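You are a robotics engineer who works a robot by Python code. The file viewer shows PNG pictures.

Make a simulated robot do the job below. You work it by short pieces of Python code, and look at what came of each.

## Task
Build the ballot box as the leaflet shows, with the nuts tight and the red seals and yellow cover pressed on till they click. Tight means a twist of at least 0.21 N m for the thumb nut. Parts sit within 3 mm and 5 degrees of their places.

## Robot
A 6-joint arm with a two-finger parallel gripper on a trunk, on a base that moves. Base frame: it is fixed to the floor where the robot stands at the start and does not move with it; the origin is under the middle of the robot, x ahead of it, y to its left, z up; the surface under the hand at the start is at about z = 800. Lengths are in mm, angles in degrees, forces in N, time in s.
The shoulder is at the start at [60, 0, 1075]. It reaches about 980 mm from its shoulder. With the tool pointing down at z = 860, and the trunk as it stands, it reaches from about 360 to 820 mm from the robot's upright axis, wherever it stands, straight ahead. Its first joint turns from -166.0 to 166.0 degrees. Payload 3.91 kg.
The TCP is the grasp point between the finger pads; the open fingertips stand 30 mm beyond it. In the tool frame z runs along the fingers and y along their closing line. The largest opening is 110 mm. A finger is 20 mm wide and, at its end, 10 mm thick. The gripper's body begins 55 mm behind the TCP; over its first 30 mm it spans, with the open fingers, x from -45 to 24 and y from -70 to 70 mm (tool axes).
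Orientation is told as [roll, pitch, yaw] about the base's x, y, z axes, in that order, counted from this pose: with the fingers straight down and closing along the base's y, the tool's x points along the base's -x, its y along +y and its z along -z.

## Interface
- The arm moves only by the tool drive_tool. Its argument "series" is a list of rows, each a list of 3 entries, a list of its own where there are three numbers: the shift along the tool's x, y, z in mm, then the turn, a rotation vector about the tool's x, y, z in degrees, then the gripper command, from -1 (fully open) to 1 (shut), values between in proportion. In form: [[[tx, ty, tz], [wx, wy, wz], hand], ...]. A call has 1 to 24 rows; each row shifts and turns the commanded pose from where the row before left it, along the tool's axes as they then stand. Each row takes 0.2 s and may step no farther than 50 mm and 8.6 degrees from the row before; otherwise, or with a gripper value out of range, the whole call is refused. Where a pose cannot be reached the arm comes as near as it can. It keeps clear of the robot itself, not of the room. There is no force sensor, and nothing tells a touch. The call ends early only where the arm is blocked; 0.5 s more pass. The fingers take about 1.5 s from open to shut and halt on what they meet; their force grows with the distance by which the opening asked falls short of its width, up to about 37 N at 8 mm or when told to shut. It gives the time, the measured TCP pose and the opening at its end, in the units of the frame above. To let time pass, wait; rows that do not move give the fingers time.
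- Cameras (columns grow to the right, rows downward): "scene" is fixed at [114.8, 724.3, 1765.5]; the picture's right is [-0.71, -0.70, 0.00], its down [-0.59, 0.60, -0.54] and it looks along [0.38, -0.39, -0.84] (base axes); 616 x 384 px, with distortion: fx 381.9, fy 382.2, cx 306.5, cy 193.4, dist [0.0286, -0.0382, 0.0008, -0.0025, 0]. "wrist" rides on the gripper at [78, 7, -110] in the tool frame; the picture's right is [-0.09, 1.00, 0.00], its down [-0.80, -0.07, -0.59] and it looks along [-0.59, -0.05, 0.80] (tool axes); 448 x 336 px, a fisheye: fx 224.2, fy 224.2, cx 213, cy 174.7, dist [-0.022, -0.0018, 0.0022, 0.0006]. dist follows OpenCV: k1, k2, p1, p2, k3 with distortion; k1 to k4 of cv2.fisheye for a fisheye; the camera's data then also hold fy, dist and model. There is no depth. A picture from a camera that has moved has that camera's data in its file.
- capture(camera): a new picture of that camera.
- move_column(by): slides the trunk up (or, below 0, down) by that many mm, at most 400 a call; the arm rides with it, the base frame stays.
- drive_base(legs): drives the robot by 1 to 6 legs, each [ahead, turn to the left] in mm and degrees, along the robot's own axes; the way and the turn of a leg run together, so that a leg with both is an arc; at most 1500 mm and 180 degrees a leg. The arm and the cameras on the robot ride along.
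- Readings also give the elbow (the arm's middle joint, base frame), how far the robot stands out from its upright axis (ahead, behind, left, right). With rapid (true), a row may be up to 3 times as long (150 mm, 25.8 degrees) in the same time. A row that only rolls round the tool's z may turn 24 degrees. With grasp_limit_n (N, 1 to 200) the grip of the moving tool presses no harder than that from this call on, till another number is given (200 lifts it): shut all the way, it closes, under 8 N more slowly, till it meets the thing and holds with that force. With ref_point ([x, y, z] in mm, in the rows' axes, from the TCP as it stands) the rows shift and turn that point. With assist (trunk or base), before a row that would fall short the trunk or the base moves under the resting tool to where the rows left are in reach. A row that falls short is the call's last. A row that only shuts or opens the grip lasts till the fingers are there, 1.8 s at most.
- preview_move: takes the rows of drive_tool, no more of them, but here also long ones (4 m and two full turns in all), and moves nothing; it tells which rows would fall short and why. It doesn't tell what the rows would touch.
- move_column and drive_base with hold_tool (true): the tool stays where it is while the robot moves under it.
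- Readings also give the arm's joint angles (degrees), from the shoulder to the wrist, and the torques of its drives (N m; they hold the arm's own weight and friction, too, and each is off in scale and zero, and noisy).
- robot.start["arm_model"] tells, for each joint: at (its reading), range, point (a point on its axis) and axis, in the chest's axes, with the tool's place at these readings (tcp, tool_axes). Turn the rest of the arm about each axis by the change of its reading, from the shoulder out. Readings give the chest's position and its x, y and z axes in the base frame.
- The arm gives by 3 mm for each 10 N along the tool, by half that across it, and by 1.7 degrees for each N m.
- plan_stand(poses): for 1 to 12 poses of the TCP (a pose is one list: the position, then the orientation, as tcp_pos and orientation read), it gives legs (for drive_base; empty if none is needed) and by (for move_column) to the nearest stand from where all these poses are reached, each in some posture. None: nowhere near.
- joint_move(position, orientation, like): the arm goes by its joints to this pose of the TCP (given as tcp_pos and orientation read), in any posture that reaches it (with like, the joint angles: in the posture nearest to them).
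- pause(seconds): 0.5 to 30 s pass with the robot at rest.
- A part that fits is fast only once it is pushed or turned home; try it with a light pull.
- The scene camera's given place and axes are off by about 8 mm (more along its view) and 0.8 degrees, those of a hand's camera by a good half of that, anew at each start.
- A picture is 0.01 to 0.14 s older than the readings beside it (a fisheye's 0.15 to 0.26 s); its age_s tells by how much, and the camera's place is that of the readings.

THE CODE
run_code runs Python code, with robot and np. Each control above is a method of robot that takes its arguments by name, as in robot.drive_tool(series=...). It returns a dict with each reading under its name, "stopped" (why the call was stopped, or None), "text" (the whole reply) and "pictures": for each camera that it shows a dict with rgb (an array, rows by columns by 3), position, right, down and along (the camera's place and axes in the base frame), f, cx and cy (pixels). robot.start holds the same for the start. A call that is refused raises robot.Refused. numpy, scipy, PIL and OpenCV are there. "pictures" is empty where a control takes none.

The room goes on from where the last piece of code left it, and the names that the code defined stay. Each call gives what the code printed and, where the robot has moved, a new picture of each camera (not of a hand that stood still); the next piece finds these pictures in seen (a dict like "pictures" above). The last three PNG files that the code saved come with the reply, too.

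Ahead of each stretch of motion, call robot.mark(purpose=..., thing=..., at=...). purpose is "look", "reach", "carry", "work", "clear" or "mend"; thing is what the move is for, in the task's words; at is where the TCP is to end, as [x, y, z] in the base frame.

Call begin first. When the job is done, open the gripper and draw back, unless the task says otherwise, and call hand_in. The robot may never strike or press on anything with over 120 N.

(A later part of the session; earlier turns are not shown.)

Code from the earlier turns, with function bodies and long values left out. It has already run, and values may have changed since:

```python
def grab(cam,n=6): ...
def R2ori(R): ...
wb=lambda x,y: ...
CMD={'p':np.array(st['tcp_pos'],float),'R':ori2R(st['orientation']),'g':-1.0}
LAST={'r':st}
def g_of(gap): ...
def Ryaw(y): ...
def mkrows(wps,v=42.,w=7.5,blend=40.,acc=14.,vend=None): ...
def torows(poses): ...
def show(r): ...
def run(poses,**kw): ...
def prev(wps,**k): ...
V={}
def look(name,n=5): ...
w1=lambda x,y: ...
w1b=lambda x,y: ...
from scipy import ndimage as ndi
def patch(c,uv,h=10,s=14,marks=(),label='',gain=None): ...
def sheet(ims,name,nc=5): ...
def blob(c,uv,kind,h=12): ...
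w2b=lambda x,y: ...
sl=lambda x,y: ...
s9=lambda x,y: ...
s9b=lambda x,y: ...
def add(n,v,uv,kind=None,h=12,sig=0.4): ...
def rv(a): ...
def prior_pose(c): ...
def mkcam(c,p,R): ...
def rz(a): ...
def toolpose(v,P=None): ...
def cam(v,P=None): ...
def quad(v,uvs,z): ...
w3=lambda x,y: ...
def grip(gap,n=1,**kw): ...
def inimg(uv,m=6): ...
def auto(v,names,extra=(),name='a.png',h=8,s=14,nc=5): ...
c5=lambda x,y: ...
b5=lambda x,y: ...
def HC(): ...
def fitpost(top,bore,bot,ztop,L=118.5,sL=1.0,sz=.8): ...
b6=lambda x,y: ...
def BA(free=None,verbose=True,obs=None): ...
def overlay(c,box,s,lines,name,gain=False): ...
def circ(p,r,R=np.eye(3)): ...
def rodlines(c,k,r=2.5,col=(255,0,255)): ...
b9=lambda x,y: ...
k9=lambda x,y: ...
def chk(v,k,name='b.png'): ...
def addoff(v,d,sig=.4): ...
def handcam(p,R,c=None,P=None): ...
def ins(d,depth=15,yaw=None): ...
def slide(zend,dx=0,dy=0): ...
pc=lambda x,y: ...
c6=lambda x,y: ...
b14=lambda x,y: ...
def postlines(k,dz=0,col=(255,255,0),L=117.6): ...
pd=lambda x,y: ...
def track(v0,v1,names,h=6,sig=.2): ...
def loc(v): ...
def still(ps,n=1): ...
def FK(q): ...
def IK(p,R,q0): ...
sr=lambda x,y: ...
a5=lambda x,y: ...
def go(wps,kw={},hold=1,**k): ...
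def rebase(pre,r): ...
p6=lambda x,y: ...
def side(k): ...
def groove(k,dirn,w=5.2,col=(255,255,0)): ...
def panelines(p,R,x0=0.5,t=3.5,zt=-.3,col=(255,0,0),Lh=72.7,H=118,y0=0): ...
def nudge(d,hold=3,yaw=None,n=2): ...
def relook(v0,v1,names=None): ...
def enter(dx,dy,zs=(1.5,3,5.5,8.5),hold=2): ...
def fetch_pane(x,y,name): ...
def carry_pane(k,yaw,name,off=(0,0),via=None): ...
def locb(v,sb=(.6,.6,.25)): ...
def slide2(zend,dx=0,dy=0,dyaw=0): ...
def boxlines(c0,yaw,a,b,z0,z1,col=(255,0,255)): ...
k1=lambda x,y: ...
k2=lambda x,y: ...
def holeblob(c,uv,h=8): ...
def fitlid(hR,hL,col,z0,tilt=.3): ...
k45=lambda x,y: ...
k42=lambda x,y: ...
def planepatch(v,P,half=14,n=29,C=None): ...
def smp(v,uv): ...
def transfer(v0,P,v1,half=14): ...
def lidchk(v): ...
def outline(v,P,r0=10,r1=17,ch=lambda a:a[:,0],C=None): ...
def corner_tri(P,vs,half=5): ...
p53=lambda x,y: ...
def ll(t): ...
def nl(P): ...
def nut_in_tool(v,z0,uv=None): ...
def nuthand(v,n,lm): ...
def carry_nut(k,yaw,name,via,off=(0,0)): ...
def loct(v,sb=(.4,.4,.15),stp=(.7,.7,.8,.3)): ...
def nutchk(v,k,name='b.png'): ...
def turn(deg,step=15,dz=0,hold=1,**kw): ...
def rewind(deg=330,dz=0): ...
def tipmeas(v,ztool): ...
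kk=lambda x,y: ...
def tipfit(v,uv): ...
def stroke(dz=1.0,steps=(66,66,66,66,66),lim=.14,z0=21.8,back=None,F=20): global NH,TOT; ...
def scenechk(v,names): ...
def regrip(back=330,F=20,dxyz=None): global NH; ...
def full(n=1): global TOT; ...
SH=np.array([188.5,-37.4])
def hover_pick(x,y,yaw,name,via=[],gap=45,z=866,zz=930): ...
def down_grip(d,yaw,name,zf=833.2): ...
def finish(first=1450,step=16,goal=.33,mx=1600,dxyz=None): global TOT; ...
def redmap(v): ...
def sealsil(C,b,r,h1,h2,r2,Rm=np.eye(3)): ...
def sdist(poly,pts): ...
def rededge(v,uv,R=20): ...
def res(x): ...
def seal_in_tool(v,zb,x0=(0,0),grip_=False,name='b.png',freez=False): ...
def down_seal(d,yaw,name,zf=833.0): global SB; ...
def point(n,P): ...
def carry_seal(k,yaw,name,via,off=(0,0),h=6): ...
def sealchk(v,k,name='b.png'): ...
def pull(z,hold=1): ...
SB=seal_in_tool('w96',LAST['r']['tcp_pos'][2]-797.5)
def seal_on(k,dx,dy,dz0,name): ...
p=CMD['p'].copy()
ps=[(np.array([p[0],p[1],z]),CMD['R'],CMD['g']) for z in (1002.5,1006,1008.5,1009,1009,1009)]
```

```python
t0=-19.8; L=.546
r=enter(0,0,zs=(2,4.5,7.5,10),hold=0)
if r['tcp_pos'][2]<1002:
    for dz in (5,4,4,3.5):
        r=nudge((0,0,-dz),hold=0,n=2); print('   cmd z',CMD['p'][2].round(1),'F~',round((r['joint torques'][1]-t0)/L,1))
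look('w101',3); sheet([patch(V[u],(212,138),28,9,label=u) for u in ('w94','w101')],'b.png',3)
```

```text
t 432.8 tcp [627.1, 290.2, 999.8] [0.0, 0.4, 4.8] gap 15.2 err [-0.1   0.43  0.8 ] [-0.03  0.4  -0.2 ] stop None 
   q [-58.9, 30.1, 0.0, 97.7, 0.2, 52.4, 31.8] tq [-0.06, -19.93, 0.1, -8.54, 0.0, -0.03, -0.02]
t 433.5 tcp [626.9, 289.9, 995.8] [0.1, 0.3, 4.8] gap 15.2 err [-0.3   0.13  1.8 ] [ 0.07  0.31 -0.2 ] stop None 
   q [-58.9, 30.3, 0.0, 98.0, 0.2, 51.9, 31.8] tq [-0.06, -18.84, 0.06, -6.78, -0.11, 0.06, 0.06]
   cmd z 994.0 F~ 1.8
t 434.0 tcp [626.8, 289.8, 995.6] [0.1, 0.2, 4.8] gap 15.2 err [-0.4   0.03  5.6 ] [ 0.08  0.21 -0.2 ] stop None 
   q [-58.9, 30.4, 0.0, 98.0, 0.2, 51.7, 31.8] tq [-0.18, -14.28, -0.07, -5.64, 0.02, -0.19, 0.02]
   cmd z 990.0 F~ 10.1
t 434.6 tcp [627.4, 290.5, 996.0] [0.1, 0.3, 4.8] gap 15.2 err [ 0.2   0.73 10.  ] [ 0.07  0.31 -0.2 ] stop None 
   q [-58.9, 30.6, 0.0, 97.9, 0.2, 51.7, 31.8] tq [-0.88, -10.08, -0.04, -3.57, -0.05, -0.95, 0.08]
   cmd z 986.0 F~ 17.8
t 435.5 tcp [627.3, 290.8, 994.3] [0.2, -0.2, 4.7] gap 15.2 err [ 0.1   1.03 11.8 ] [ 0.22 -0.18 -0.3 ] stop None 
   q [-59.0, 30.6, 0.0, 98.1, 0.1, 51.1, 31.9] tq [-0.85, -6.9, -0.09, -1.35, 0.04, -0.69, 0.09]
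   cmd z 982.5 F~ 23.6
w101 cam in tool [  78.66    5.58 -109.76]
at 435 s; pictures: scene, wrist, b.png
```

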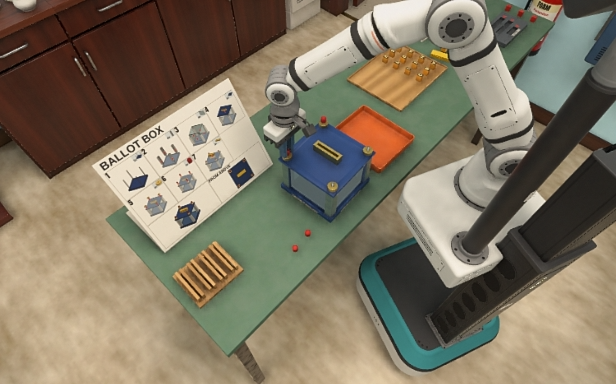

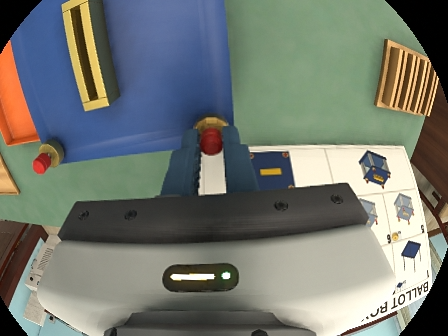

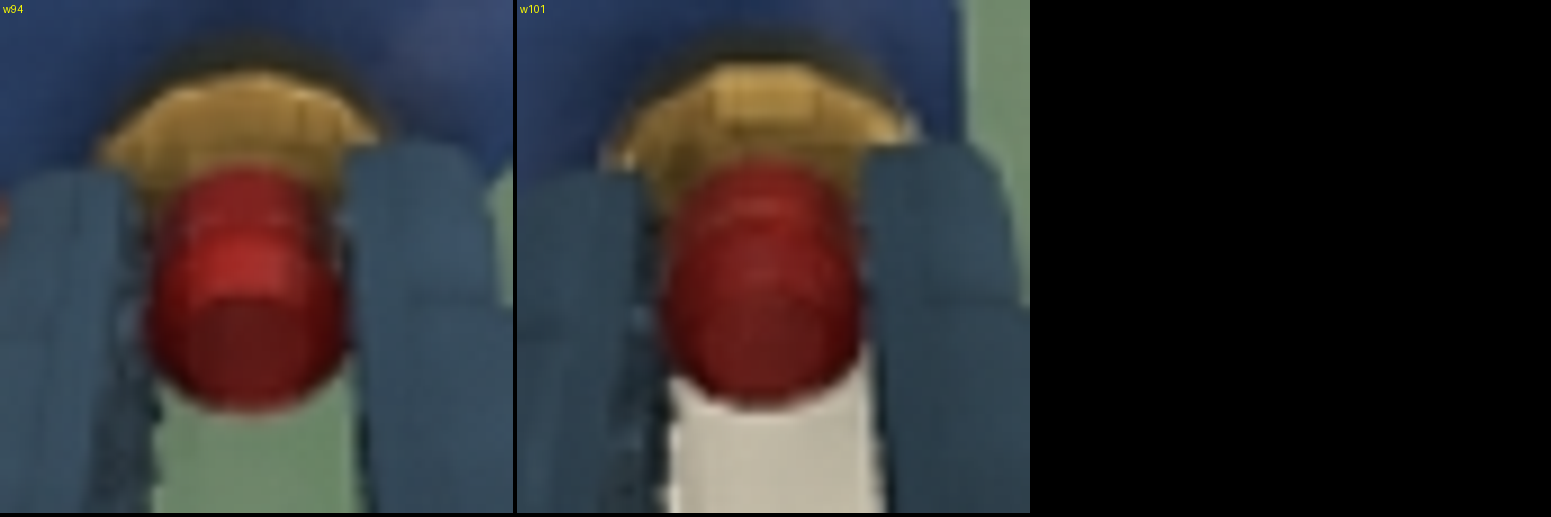

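```python
def pull(z,hold=1):
    p=CMD['p'].copy(); D=z-p[2]; ps=[(np.array([p[0],p[1],p[2]+D*u]),CMD['R'],CMD['g']) for u in (.3,.58,.78,.9,1)]
    return run(ps+[ps[-1]]*hold)
r=pull(998.6,2); print('F~',round((r['joint torques'][1]-t0)/L,1))
look('w102',3); sheet([patch(V[u],(212,138),28,9,label=u) for u in ('w101','w102')],'b.png',3)
```

```text
t 437.1 tcp [627.8, 290.0, 999.9] [0.2, 0.1, 4.9] gap 15.0 err [0.6  0.23 1.3 ] [ 0.19  0.12 -0.1 ] stop None 
   q [-58.9, 30.0, 0.0, 97.9, 0.2, 52.0, 31.8] tq [0.15, -19.3, -0.29, -8.57, -0.06, 0.02, -0.01]
F~ 0.9
w102 cam in tool [  77.14    5.47 -109.25]
at 437 s; pictures: scene, wrist, b.png
```

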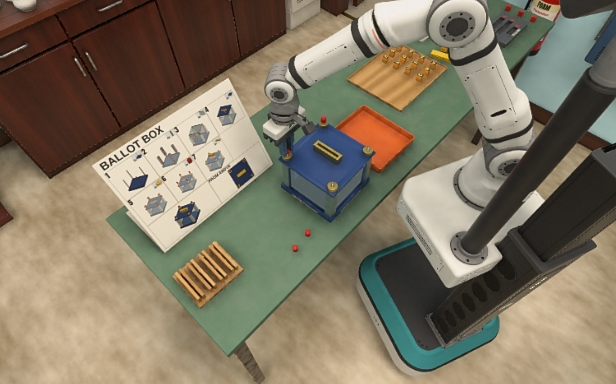

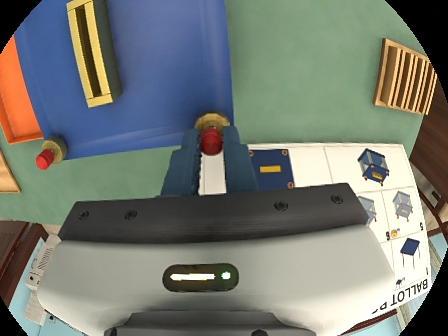

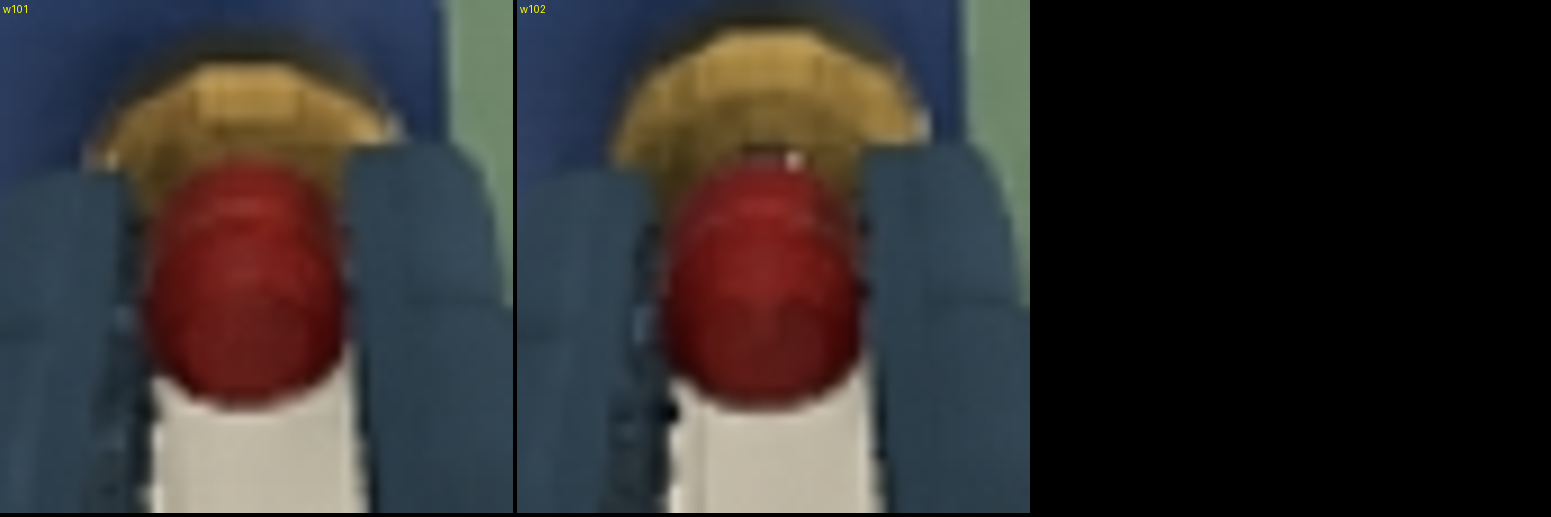

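```python
p=CMD['p'].copy(); ps=[(np.array([p[0],p[1],z]),CMD['R'],CMD['g']) for z in (1002,1006,1009,1010,1010,1010)]
run(ps); relook('w98','w103'); d=sealchk('w103','FL')
```

```text
t 438.6 tcp [626.6, 289.2, 1011.6] [0.2, 0.1, 4.9] gap 15.0 err [-0.6  -0.57  1.6 ] [ 0.19  0.12 -0.1 ] stop None 
   q [-59.0, 29.0, 0.0, 97.4, 0.1, 53.4, 31.9] tq [0.03, -20.03, -0.08, -7.96, 0.02, -0.05, -0.01]
w103 cam in tool [  76.51    8.13 -108.74]
FLnut [-0.65 -0.37]; ccFL [-0.71  0.12]; ccFR [-0.72  0.03]; rackNR [-0.19 -0.76]; 
cost 34.63653232151242 297
v_w103 [ 0.35  0.5  -0.22 -0.01 -0.04 -0.18] +- [0.23 0.2  0.32 0.09 0.14 0.08]
{}
tool [ 627.67  290.19 1010.47] [ 0.07 -0.    4.72] cmd [ 627.2   289.77 1010.  ]
d [-0.13 -0.51 -5.91]
at 439 s; pictures: scene, wrist, b.png
```

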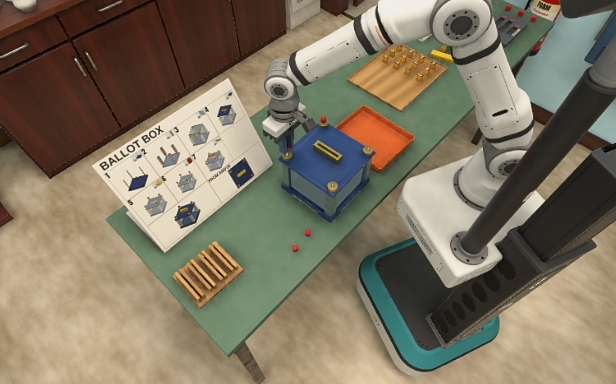

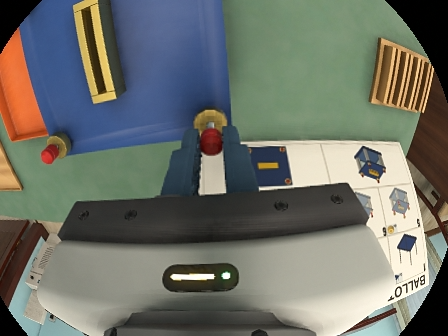

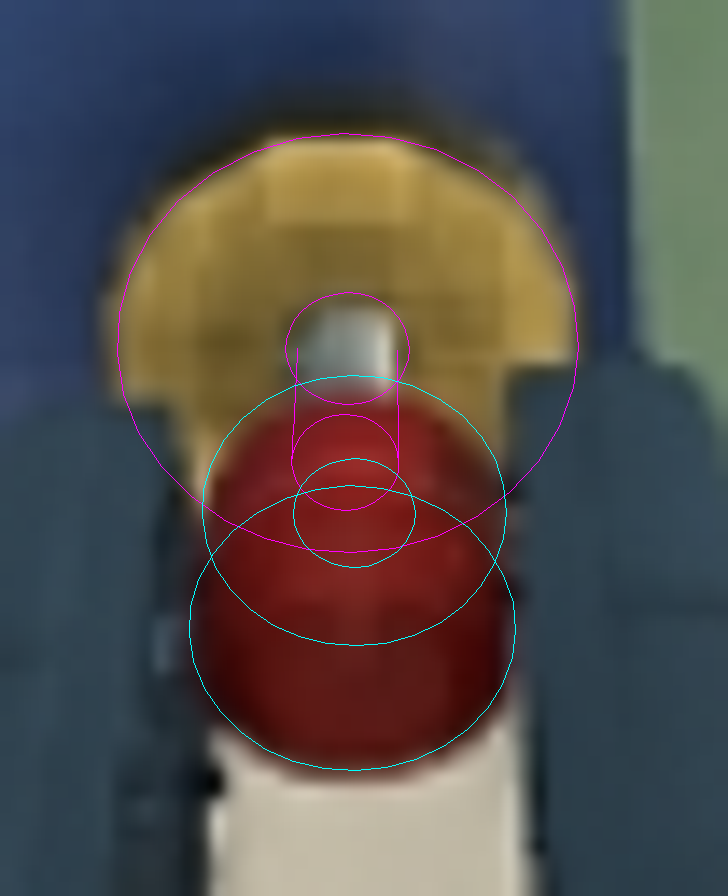

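```python
def prof(v,x0=210,x1=215):
    a=V[v]['fl'][105:165,x0:x1].mean(1); return a
def edges(v):
    a=prof(v); y=np.arange(105,165); f=lambda s:ndi.zoom(s,10,order=3,grid_mode=False); yy=np.linspace(105,164,600)
    lum=f(a[:,1]); red=f(a[:,0]/(a[:,1]+1)); G=f(a[:,1])
    g=np.gradient(lum); m=(yy>108)&(yy<122); e1=yy[m][np.argmax(g[m])]
    gr=np.gradient(red); m=(yy>124)&(yy<133); e2=yy[m][np.argmax(gr[m])]
    m=(yy>150)&(yy<160); e3=yy[m][np.argmax(np.gradient(G)[m])]
    return e1,e2,e3
for v in ['w90','w91','w92','w93','w94','w95','w97','w98','w99','w100','w101','w102','w103']:
    e=edges(v); print(v,np.round(e,2),'sep',round(e[2]-e[0],2),'tcp z',V[v]['tp'][2])
for v0,v1,names in (('w91','w93',['NRtop','ccFL','ccFR','leafBR']),('w91','w94',['NRtop','ccFL','ccFR','leafBR']),('w91','w95',['NRtop','ccFL','ccFR','leafBR']),('w98','w99',['ccFL','ccFR','rackNR']),('w98','w101',['ccFL','ccFR','rackNR']),('w98','w102',['ccFL','ccFR','rackNR'])):
    V[v1]['nocmd']=True; V[v1].pop('pp',None); V[v1]['vs']=np.array([1.5,1.5,1.5,.2,.2,.3]); track(v0,v1,names); BA(free=['v_'+v1],obs=lambda k:k[1]==v1,verbose=False); print(v1,toolpose(v1)[0])
```

```text
w90 [116.72 128.54 154.45] sep 37.72 tcp z 832.3
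w91 [110.42 128.74 155.43] sep 45.01 tcp z 1008.9
w92 [114.36 128.64 155.33] sep 40.97 tcp z 1000.5
w93 [117.61 128.64 155.33] sep 37.72 tcp z 995.3
w94 [117.71 128.54 155.43] sep 37.72 tcp z 995.1
w95 [117.71 128.64 155.43] sep 37.72 tcp z 995.1
w97 [121.55 127.75 154.15] sep 32.6 tcp z 833.3
w98 [109.43 127.75 154.35] sep 44.91 tcp z 1010.1
w99 [115.44 128.25 154.54] sep 39.1 tcp z 1001.8
w100 [110.52 127.95 154.64] sep 44.13 tcp z 1007.5
w101 [116.62 128.34 155.33] sep 38.71 tcp z 994.3
w102 [112.98 128.44 155.43] sep 42.45 tcp z 999.9
w103 [109.43 128.44 155.33] sep 45.9 tcp z 1011.6
NRtop [ 0.17 -0.68]; ccFL [ 0.21 -0.78]; ccFR [ 0.45 -1.  ]; leafBR [-0.11 -0.93]; 
w93 [639.21 129.51 995.12]
NRtop [ 0.75 -1.75]; ccFL [ 1.16 -1.38]; ccFR [ 1.3  -1.62]; leafBR [ 0.56 -0.73]; 
w94 [639.14 129.51 994.99]
NRtop [ 0.2  -1.45]; ccFL [ 0.59 -1.42]; ccFR [ 0.64 -1.64]; leafBR [ 0.11 -0.57]; 
w95 [639.39 129.59 994.85]
ccFL [-0.08  1.44]; ccFR [-0.42  1.43]; rackNR [1.8  0.44]; 
w99 [627.83 290.29 998.02]
ccFL [ 1.15 -0.73]; ccFR [ 0.95 -0.8 ]; rackNR [0.59 0.18]; 
w101 [627.46 289.16 994.17]
ccFL [0.58 0.06]; ccFR [0.32 0.01]; rackNR [ 0.09 -0.43]; 
w102 [628.59 288.44 999.41]
at 439 s; pictures: none, as the robot has not moved
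```

```python
p=CMD['p']+[0,-.3,0]; ps=[(np.array([p[0],p[1],z]),CMD['R'],CMD['g']) for z in (1008,1005,1002,999,997,997)]
r=run(ps,grasp_limit_n=200)
if r['tcp_pos'][2]<1000:
    for i,dz in enumerate((7,5,4)):
        r=nudge((0,0,-dz),hold=1,n=2); v='p%d'%i; look(v,3); e=edges(v)
        print('   cmd z',CMD['p'][2].round(1),'F~',round((r['joint torques'][1]-t0)/L,1),np.round(e,2),'sep',round(e[2]-e[0],2))
        if e[2]-e[0]<37.9: break
sheet([patch(V[u],(212,138),28,9,label=u) for u in ('w101',v)],'b.png',3)
```

```text
t 440.2 tcp [627.1, 290.2, 998.1] [0.2, 0.1, 4.9] gap 15.0 err [-0.1   0.73  1.1 ] [ 0.19  0.12 -0.1 ] stop None 
   q [-58.9, 30.1, 0.0, 98.2, 0.1, 51.7, 31.8] tq [-0.14, -19.34, -0.05, -8.99, -0.04, 0.12, 0.03]
t 440.9 tcp [626.6, 290.0, 995.4] [0.3, 0.0, 4.9] gap 15.0 err [-0.6   0.53  5.4 ] [ 0.3   0.03 -0.1 ] stop None 
   q [-58.9, 30.3, 0.0, 98.4, 0.2, 51.2, 31.8] tq [-0.2, -15.86, -0.23, -5.31, -0.07, 0.1, 0.03]
p0 cam in tool [  77.26    6.7  -110.27]
   cmd z 990.0 F~ 7.2 [116.62 128.44 155.33] sep 38.71
t 441.6 tcp [626.1, 290.7, 994.2] [0.4, -0.2, 4.8] gap 15.0 err [-1.1   1.23  9.2 ] [ 0.42 -0.17 -0.2 ] stop None 
   q [-58.9, 30.4, 0.0, 98.4, 0.3, 50.8, 31.7] tq [1.41, -10.57, -0.01, -1.95, -0.46, 0.42, 0.01]
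p1 cam in tool [  76.01    6.38 -110.32]
   cmd z 985.0 F~ 16.9 [116.72 128.44 155.33] sep 38.61
t 442.3 tcp [626.1, 290.7, 993.7] [0.5, -0.3, 4.8] gap 15.1 err [-1.1   1.23 12.7 ] [ 0.52 -0.26 -0.2 ] stop None 
   q [-58.9, 30.4, 0.0, 98.5, 0.3, 50.5, 31.7] tq [1.31, -6.2, -0.31, 0.78, -0.36, 0.12, 0.02]
p2 cam in tool [  75.44    6.42 -107.74]
   cmd z 981.0 F~ 24.9 [117.21 128.44 155.43] sep 38.22
at 442 s; pictures: scene, wrist, b.png
```

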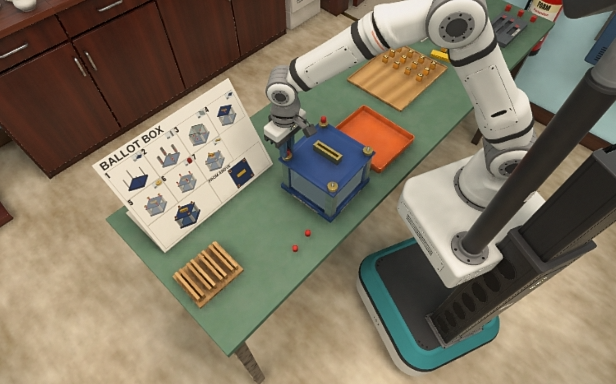

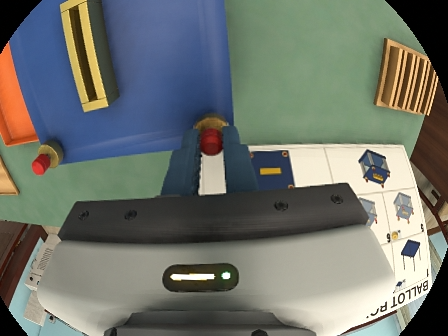

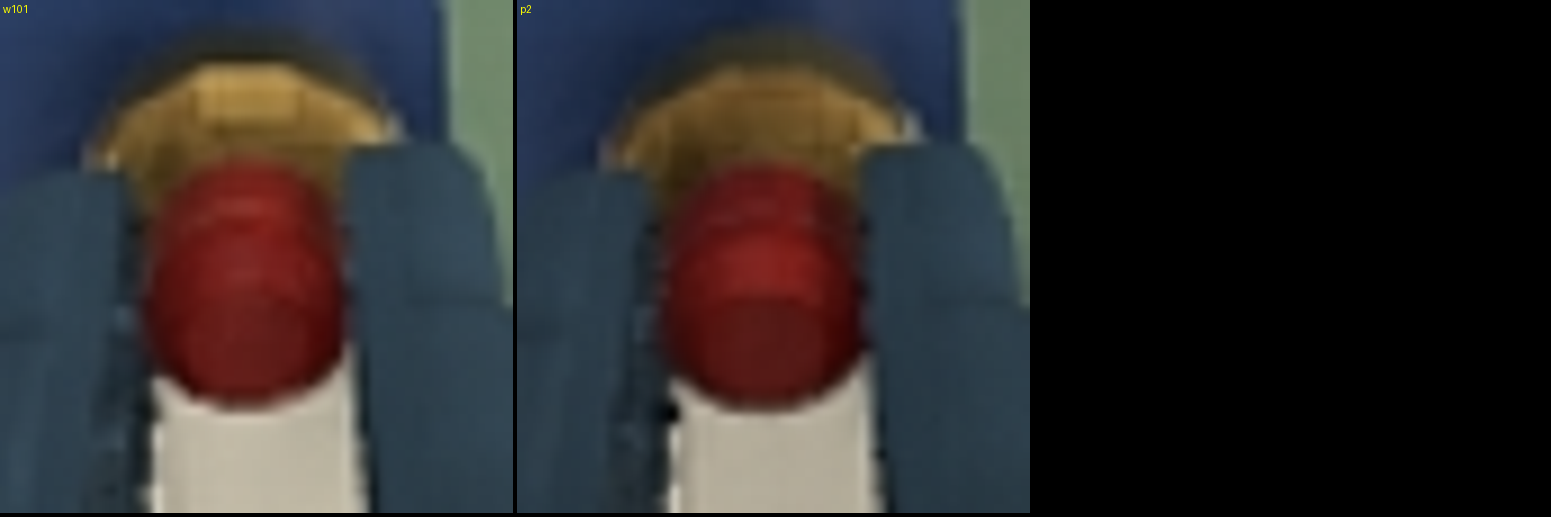

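```python
for v1 in ('p0','p1','p2'):
    V[v1]['nocmd']=True; V[v1].pop('pp',None); V[v1]['vs']=np.array([1.5,1.5,1.5,.2,.2,.3]); track('w101',v1,['ccFL','ccFR','rackNR']); BA(free=['v_'+v1],obs=lambda k:k[1]==v1,verbose=False); print(v1,toolpose(v1)[0],R2ori(toolpose(v1)[1]))
sheet([patch(V[u],(212,133),24,8,label=u,gain=True) for u in ('w101','p0','p1','p2','w92','w93','w94','w95')],'b.png',4)
ims=[]
for u in ('w101','p0','p1','p2'): ims.append(patch(V[u],(46,159),22,8,label=u))
sheet(ims,'c.png',4)
```

```text
ccFL [ 0.52 -0.02]; ccFR [0.25 0.06]; rackNR [ 1.29 -0.2 ]; 
p0 [627.52 288.68 994.39] [ 0.14 -0.14  4.73]
ccFL [ 1.14 -0.49]; ccFR [ 0.86 -0.3 ]; rackNR [1.6  0.11]; 
p1 [627.66 288.99 993.29] [ 0.24 -0.27  4.73]
ccFL [ 2.26 -0.37]; ccFR [ 2.15 -0.31]; rackNR [ 0.66 -0.25]; 
p2 [627.55 288.85 993.17] [ 0.4  -0.39  4.64]
at 442 s; pictures: b.png, c.png
```

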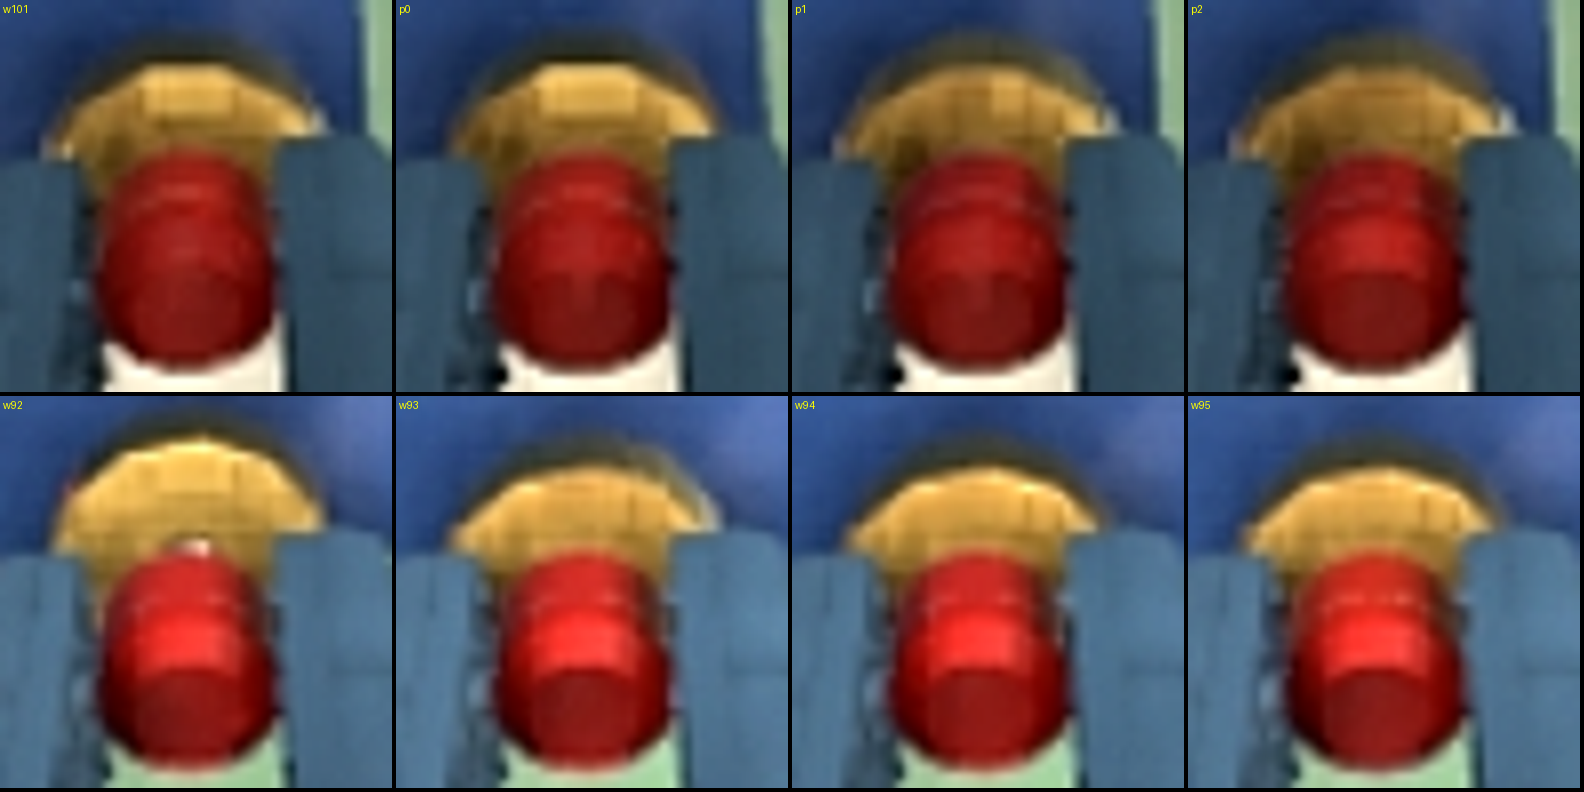

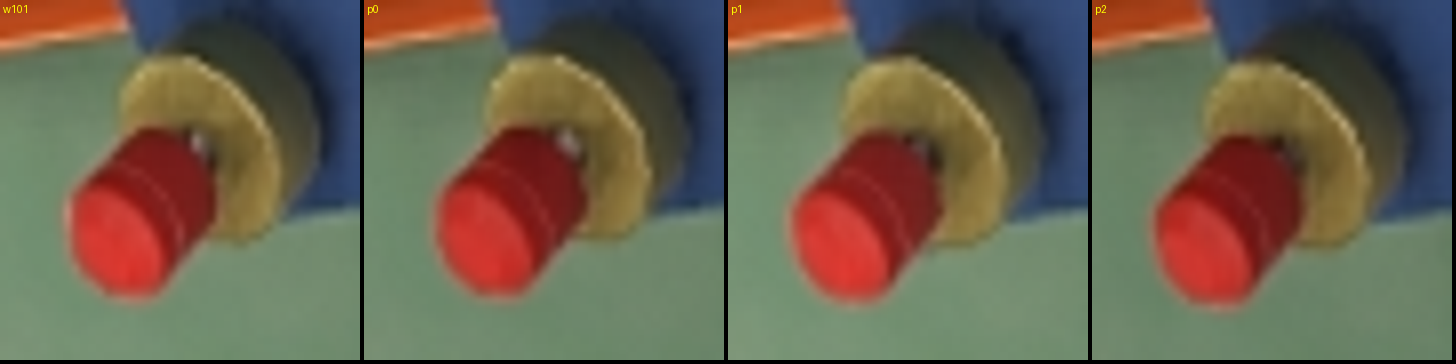

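```python
r=pull(996.8,2); print('F~',round((r['joint torques'][1]-t0)/L,1))
look('w104',3); e=edges('w104'); print(np.round(e,2),e[2]-e[0]); sheet([patch(V[u],(212,138),28,9,label=u) for u in ('p2','w104')],'b.png',3)
```

```text
t 443.9 tcp [628.2, 290.7, 998.3] [0.1, 0.0, 4.8] gap 15.0 err [1.   1.23 1.5 ] [ 0.1   0.01 -0.2 ] stop None 
   q [-59.0, 30.1, 0.0, 98.1, 0.1, 51.7, 31.9] tq [-0.08, -19.49, 0.0, -8.27, 0.04, 0.15, 0.01]
F~ 0.6
w104 cam in tool [  76.66    5.02 -107.39]
[115.34 128.54 155.53] 40.186978297161914
at 444 s; pictures: scene, wrist, b.png
```

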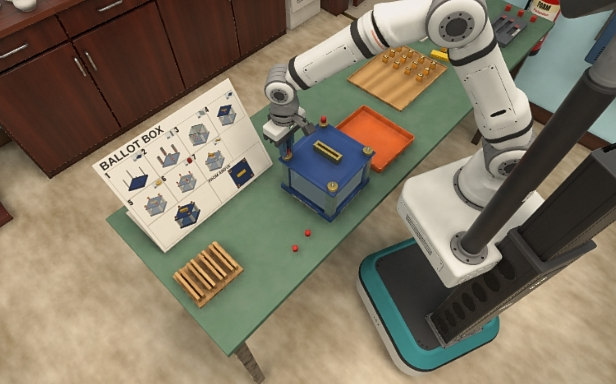

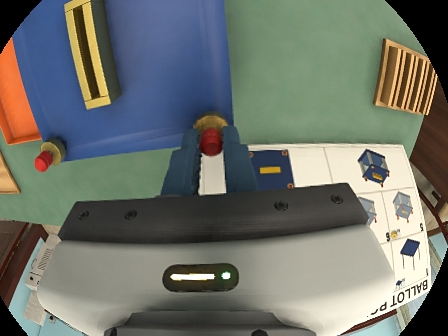

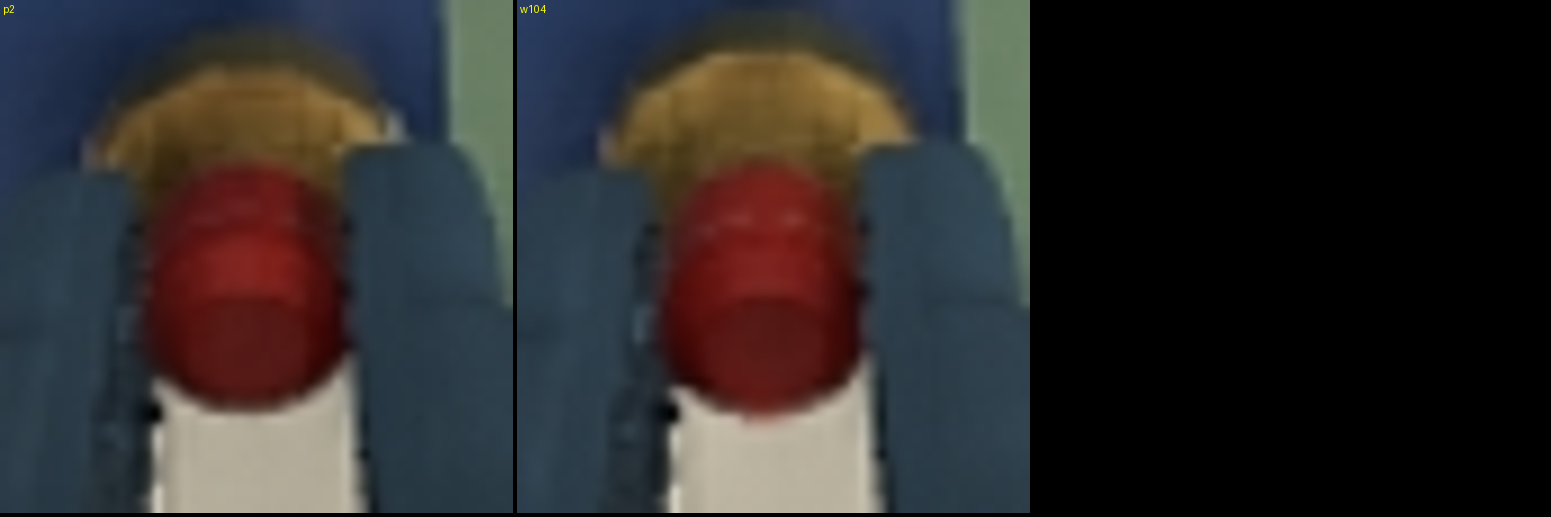

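```python
SB=np.array([.7,-.1,34.2])
p=CMD['p'].copy(); ps=[(np.array([p[0],p[1],z]),CMD['R'],CMD['g']) for z in (1003,1013,1025,1034,1037,1037,1032,1023,1015,1010,1008,1008,1008)]
run(ps); relook('w98','w105'); d=sealchk('w105','FL'); print(np.round(edges('w105'),2))
```

```text
t 446.5 tcp [626.3, 291.0, 1008.8] [0.1, 0.0, 4.8] gap 15.0 err [-0.9   1.53  0.8 ] [ 0.1   0.01 -0.2 ] stop None 
   q [-58.9, 29.3, 0.0, 97.4, 0.1, 53.2, 31.9] tq [-0.31, -19.95, -0.07, -8.28, -0.05, 0.07, 0.06]
w105 cam in tool [  75.02    5.49 -109.39]
FLnut [ 0.54 -0.44]; ccFL [ 0.55 -0.52]; ccFR [ 0.31 -0.53]; rackNR [-0.14 -0.86]; 
cost 43.953173463344534 357
v_w105 [ 0.57 -0.54  0.08  0.05 -0.03 -0.16] +- [0.23 0.2  0.32 0.09 0.14 0.09]
{}
tool [ 628.23  289.58 1008.44] [ 0.12 -0.06  4.73] cmd [ 627.2   289.47 1008.  ]
d [-0.92 -0.02 -5.48]
[109.43 128.54 155.63]
at 447 s; pictures: scene, wrist, b.png
```

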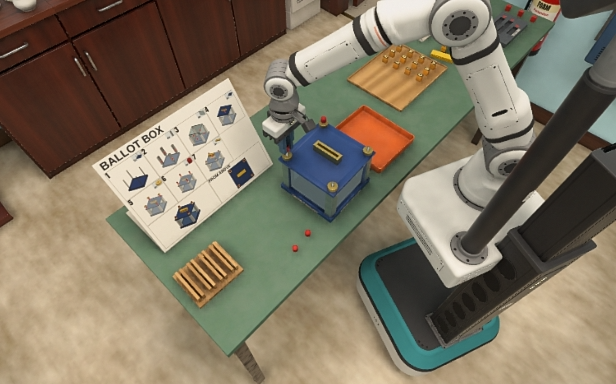

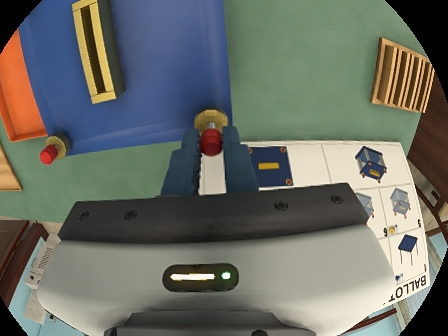

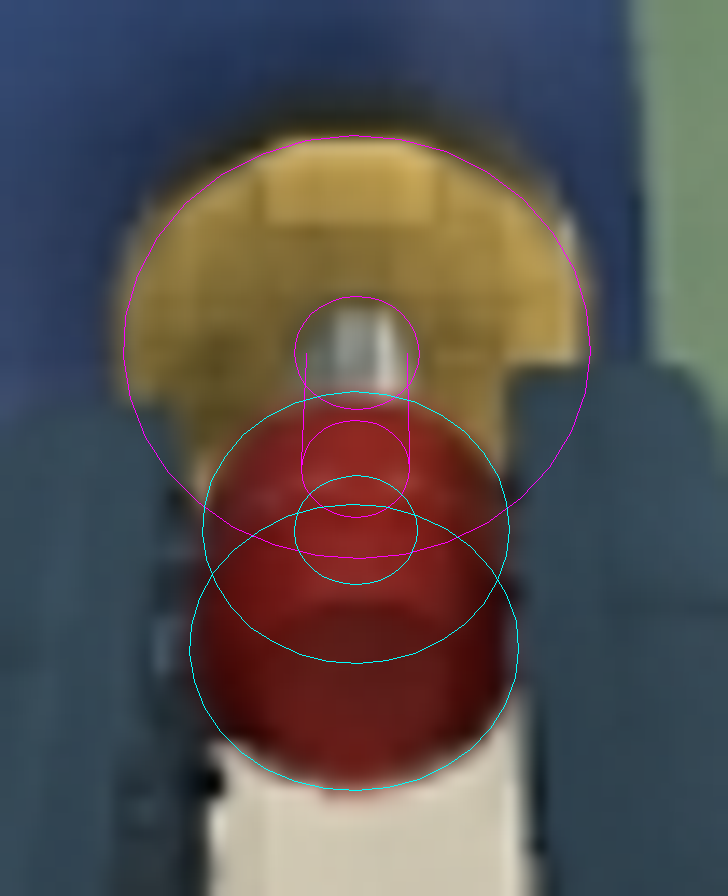

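```python
def depthlog(v,ref='w101',names=['ccFL','ccFR','rackNR']):
    look(v,3); V[v]['nocmd']=True; V[v]['vs']=np.array([1.5,1.5,1.5,.2,.2,.3]); track(ref,v,names); BA(free=['v_'+v],obs=lambda k:k[1]==v,verbose=False); e=edges(v); r=LAST['r']
    print('   ==> cmd z',CMD['p'][2].round(1),'F~',round((r['joint torques'][1]-t0)/L,1),'vis',toolpose(v)[0],np.round(e,2),'sep',round(e[2]-e[0],2))
p=CMD['p']+[-.4,0,0]; ps=[(np.array([p[0],p[1],z]),CMD['R'],CMD['g']) for z in (1006,1003.5,1001,998.5,996,996)]
r=run(ps); depthlog('q0')
if r['tcp_pos'][2]<999:
    for i,dz in enumerate((4,4,4,4)):
        r=nudge((0,0,-dz),hold=1,n=2); depthlog('q%d'%(i+1))
sheet([patch(V[u],(212,133),24,6,label=u,gain=True) for u in ('q0','q1','q2','q3','q4')],'b.png',5)
```

```text
t 448.0 tcp [626.3, 290.7, 997.9] [0.0, 0.0, 4.8] gap 15.0 err [-0.5   1.23  1.9 ] [ 0.   0.  -0.2] stop None 
   q [-59.1, 30.2, 0.0, 98.0, 0.0, 51.8, 32.0] tq [-0.1, -19.96, -0.02, -8.11, 0.25, -0.07, 0.01]
q0 cam in tool [  76.67    5.94 -107.9 ]
ccFL [-0.45 -0.32]; ccFR [-0.22 -0.03]; rackNR [-0.06 -0.57]; 
   ==> cmd z 996.0 F~ -0.3 vis [627.33 290.39 996.89] [115.64 128.54 155.53] sep 39.89
t 448.7 tcp [626.9, 290.4, 994.3] [0.2, -0.2, 4.8] gap 15.0 err [0.1  0.93 2.3 ] [ 0.22 -0.18 -0.2 ] stop None 
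   q [-59.1, 30.3, 0.0, 98.5, 0.0, 51.1, 32.1] tq [-1.45, -18.03, -0.18, -5.8, 0.23, 0.31, 0.06]
q1 cam in tool [  77.31    7.31 -109.05]
ccFL [ 1.4  -0.53]; ccFR [ 1.12 -0.6 ]; rackNR [0.46 0.07]; 
   ==> cmd z 992.0 F~ 3.2 vis [627.49 289.37 993.98] [116.62 128.54 155.53] sep 38.91
t 449.5 tcp [626.6, 290.3, 993.6] [0.4, -0.3, 4.7] gap 15.0 err [-0.2   0.83  5.6 ] [ 0.42 -0.27 -0.3 ] stop None 
   q [-58.9, 30.3, 0.0, 98.6, 0.2, 50.7, 31.8] tq [-0.76, -13.31, -0.26, -3.91, 0.09, 0.52, 0.03]
q2 cam in tool [  77.08    6.95 -109.26]
ccFL [ 1.2  -0.79]; ccFR [ 1.02 -0.61]; rackNR [0.99 0.23]; 
   ==> cmd z 988.0 F~ 11.9 vis [627.51 289.15 992.92] [117.71 128.54 155.53] sep 37.82
t 450.2 tcp [626.5, 290.3, 993.6] [0.1, -0.3, 4.8] gap 15.0 err [-0.3   0.83  9.6 ] [ 0.13 -0.29 -0.2 ] stop None 
   q [-59.0, 30.5, 0.0, 98.4, 0.0, 50.8, 32.0] tq [-1.64, -9.03, -0.09, -2.04, 0.66, -0.06, 0.03]
q3 cam in tool [  76.76    6.68 -109.09]
ccFL [ 0.88 -0.42]; ccFR [ 0.77 -0.15]; rackNR [ 0.35 -0.53]; 
   ==> cmd z 984.0 F~ 19.7 vis [627.46 289.44 993.13] [117.71 128.54 155.63] sep 37.92
t 450.9 tcp [627.3, 289.6, 991.8] [0.2, -0.3, 4.8] gap 15.6 err [ 0.5   0.13 11.8 ] [ 0.22 -0.28 -0.2 ] stop None 
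   q [-59.0, 30.7, 0.0, 98.4, 0.1, 50.6, 31.9] tq [-0.61, -5.95, 0.1, -0.28, 0.09, -0.39, -0.01]
q4 cam in tool [  76.59    7.66 -109.38]
ccFL [1.7  0.29]; ccFR [1.52 0.34]; rackNR [-0.27 -0.23]; 
   ==> cmd z 980.0 F~ 25.4 vis [627.68 289.02 992.31] [117.71 129.03 155.82] sep 38.12
at 451 s; pictures: scene, wrist, b.png
```

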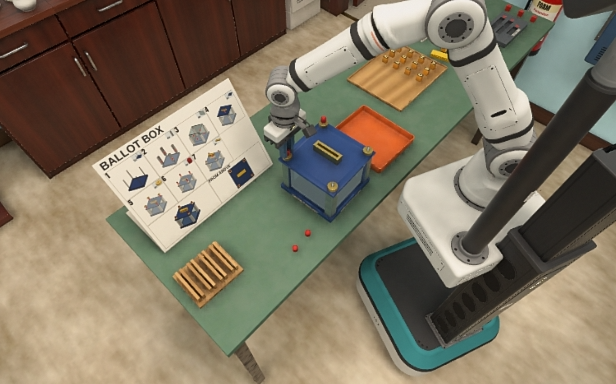

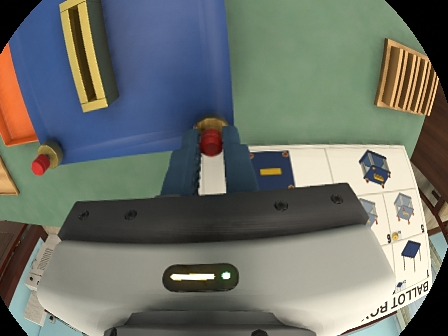

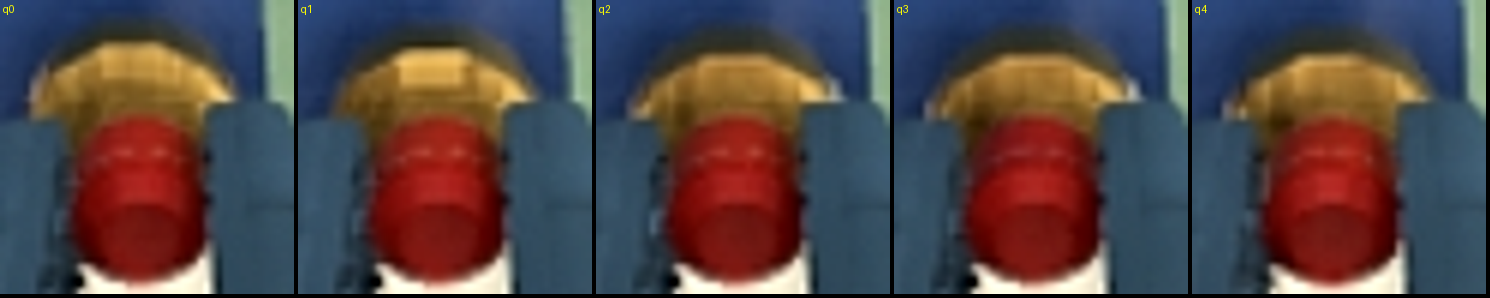

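```python
r=pull(991,1); depthlog('q5')
for i,dz in enumerate((2,1.7)):
    r=nudge((0,0,dz),hold=1,n=2); depthlog('q%d'%(i+6))
    if toolpose('q%d'%(i+6))[0][2]>993.8: break
```

```text
t 452.2 tcp [627.4, 289.6, 991.6] [0.2, -0.1, 4.8] gap 15.0 err [0.6  0.13 0.6 ] [ 0.21 -0.08 -0.2 ] stop None 
   q [-59.0, 30.4, 0.0, 98.7, 0.0, 50.7, 32.0] tq [0.1, -19.18, -0.11, -7.25, 0.03, 0.6, -0.04]
q5 cam in tool [  78.1     6.15 -109.12]
ccFL [-0.25 -0.62]; ccFR [-0.19 -0.53]; rackNR [ 0.32 -0.52]; 
   ==> cmd z 991.0 F~ 1.1 vis [627.97 289.02 990.94] [117.8  129.53 156.61] sep 38.81
t 452.9 tcp [627.5, 289.7, 991.6] [0.0, -0.1, 4.7] gap 15.0 err [ 0.7   0.23 -1.4 ] [ 0.01 -0.1  -0.3 ] stop None 
   q [-59.0, 30.5, 0.0, 98.5, 0.0, 50.9, 32.1] tq [-1.65, -22.7, 0.0, -9.4, 0.39, 0.25, 0.04]
q6 cam in tool [  78.1     7.04 -109.34]
ccFL [ 0.47 -0.72]; ccFR [ 0.3  -0.71]; rackNR [ 0.07 -0.46]; 
   ==> cmd z 993.0 F~ -5.3 vis [627.85 289.24 991.31] [117.8  129.43 156.61] sep 38.81
t 453.8 tcp [628.5, 289.8, 997.1] [0.2, 0.1, 4.8] gap 15.0 err [1.7  0.33 2.4 ] [ 0.19  0.12 -0.2 ] stop None 
   q [-59.0, 30.2, 0.0, 98.2, 0.2, 51.5, 31.8] tq [0.25, -19.93, 0.21, -8.52, 0.02, 0.2, -0.02]
q7 cam in tool [  77.76    7.59 -108.04]
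ccFL [1.08 1.17]; ccFR [1.08 1.27]; rackNR [0.71 0.37]; 
   ==> cmd z 994.7 F~ -0.2 vis [627.83 289.23 995.76] [115.54 129.53 156.61] sep 41.07
at 454 s; pictures: scene, wrist
```

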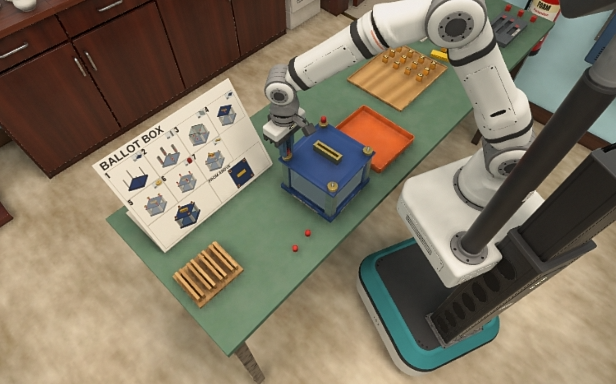

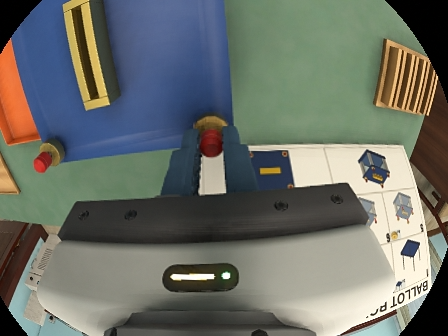

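```python
SB=np.array([.9,-.1,32.3])
p=CMD['p']+[.3,0,0]; ps=[(np.array([p[0],p[1],z]),CMD['R'],CMD['g']) for z in (999,1007,1016,1022,1022,1016,1009,1004,1001,998.5,996,994,994)]
r=run(ps); depthlog('r0')
if r['tcp_pos'][2]<997.5:
    r=nudge((0,0,-4),hold=1,n=2); depthlog('r1')
    r=nudge((0,0,-8),hold=1,n=3); depthlog('r2')
```

```text
t 456.6 tcp [627.3, 288.1, 992.6] [0.1, 0.2, 4.8] gap 15.0 err [ 0.2  -1.37 -1.4 ] [ 0.08  0.21 -0.2 ] stop None 
   q [-58.9, 30.4, 0.0, 98.4, 0.2, 51.2, 31.8] tq [-0.1, -20.55, -0.34, -8.51, -0.1, 0.22, 0.09]
r0 cam in tool [  78.18    8.33 -109.61]
ccFL [-0.12 -1.04]; ccFR [-0.18 -0.81]; rackNR [ 0.18 -0.83]; 
   ==> cmd z 994.0 F~ -1.4 vis [628.13 288.52 992.32] [117.41 129.53 156.61] sep 39.2
t 457.3 tcp [627.4, 288.2, 992.2] [0.1, 0.1, 4.8] gap 15.0 err [ 0.3  -1.27  2.2 ] [ 0.09  0.11 -0.2 ] stop None 
   q [-58.9, 30.5, 0.0, 98.4, 0.1, 51.0, 31.8] tq [-0.15, -16.98, -0.21, -6.65, -0.03, -0.14, -0.01]
r1 cam in tool [  78.18    8.35 -109.65]
ccFL [-0.26 -0.98]; ccFR [-0.2  -0.84]; rackNR [ 0.14 -0.79]; 
   ==> cmd z 990.0 F~ 5.2 vis [628.15 288.84 992.07] [117.41 129.53 156.61] sep 39.2
t 458.2 tcp [625.9, 288.9, 991.8] [0.3, -0.4, 4.8] gap 15.0 err [-1.2  -0.57  9.8 ] [ 0.33 -0.37 -0.2 ] stop None 
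   q [-59.0, 30.7, 0.0, 98.4, 0.0, 50.6, 31.9] tq [-0.04, -8.71, -0.28, -2.28, 0.03, -0.45, 0.02]
r2 cam in tool [  76.74    8.59 -109.39]
ccFL [-0.11 -1.38]; ccFR [-0.21 -1.3 ]; rackNR [ 0.25 -0.7 ]; 
   ==> cmd z 982.0 F~ 20.3 vis [627.57 289.37 991.44] [117.8  129.43 156.61] sep 38.81
at 458 s; pictures: scene, wrist
```

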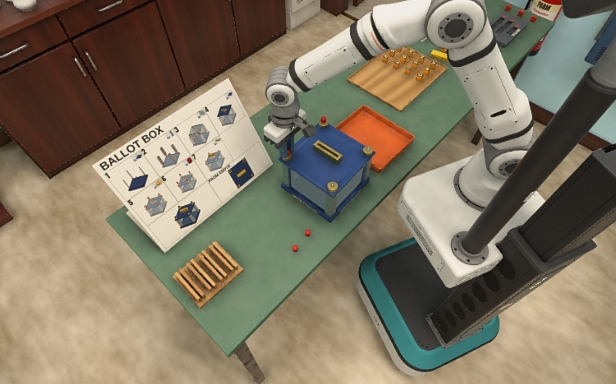

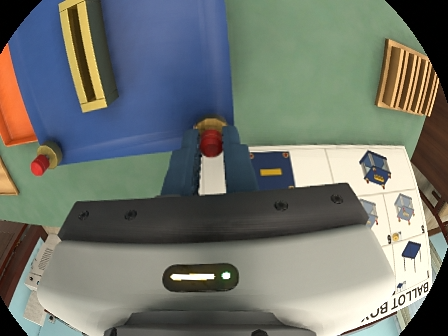

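```python
r=pull(992.8,2); depthlog('r3')
```

```text
t 459.7 tcp [626.1, 289.0, 991.8] [0.2, 0.0, 4.8] gap 15.0 err [-1.   -0.47 -1.  ] [ 0.2   0.02 -0.2 ] stop None 
   q [-58.9, 30.5, 0.0, 98.5, 0.2, 50.9, 31.8] tq [-0.04, -22.62, -0.09, -10.43, -0.05, 0.01, 0.04]
r3 cam in tool [  76.33    6.79 -108.88]
ccFL [-0.57 -1.17]; ccFR [-0.66 -0.9 ]; rackNR [ 0.1 -1.1]; 
   ==> cmd z 992.8 F~ -5.2 vis [628.11 289.   990.92] [117.8  129.43 156.51] sep 38.71
at 460 s; pictures: scene, wrist
```

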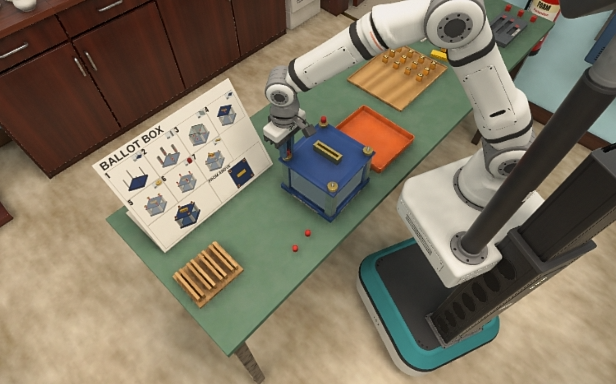

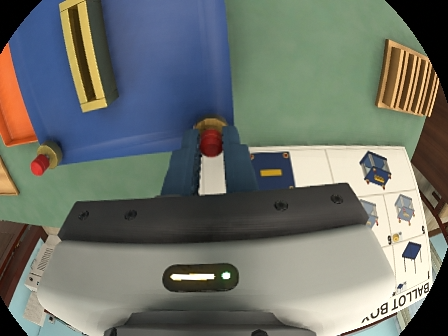

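```python
robot.mark(purpose='clear',thing='red seal',at=[627.1,289.5,1040])
grip(30); p=CMD['p'].copy()
V['S8']=grab('scene',6); scenechk('S8',['seal1','seal2','NLtop','NRtop','FRtop'])
robot.mark(purpose='reach',thing='red seal',at=[470.2,364.6,833])
hover_pick(470.2,364.6,-85,'w106',via=[((p[0],p[1],1045),0,32),((480,368,1035),-70,34)],gap=34,zz=960)
SB=seal_in_tool('w106',LAST['r']['tcp_pos'][2]-797.5)
```

```text
t 460.5 tcp [628.3, 289.4, 994.1] [0.2, -0.1, 4.8] gap 30.1 err [ 1.2  -0.07  1.3 ] [ 0.21 -0.08 -0.2 ] stop None 
   q [-58.9, 30.4, 0.0, 98.3, 0.2, 51.1, 31.8] tq [-0.02, -19.74, -0.28, -8.55, -0.03, 0.18, 0.04]
t 464.8 tcp [469.8, 365.3, 865.0] [0.0, -0.1, -84.9] gap 33.3 err [-0.4  0.7 -1. ] [-0.1  -0.01  0.1 ] stop None 
   q [-77.4, 37.2, 0.0, 112.4, -0.1, 30.5, 140.3] tq [0.17, -19.1, -0.1, -5.71, -0.03, 0.0, -0.02]
w106 cam in tool [  78.55    7.53 -110.84]
w106 seal bottom in tool [ 0.88  0.27 67.5 ] grow -0.04 cost 0.48 60
at 465 s; pictures: scene, wrist, a.png, b.png
```

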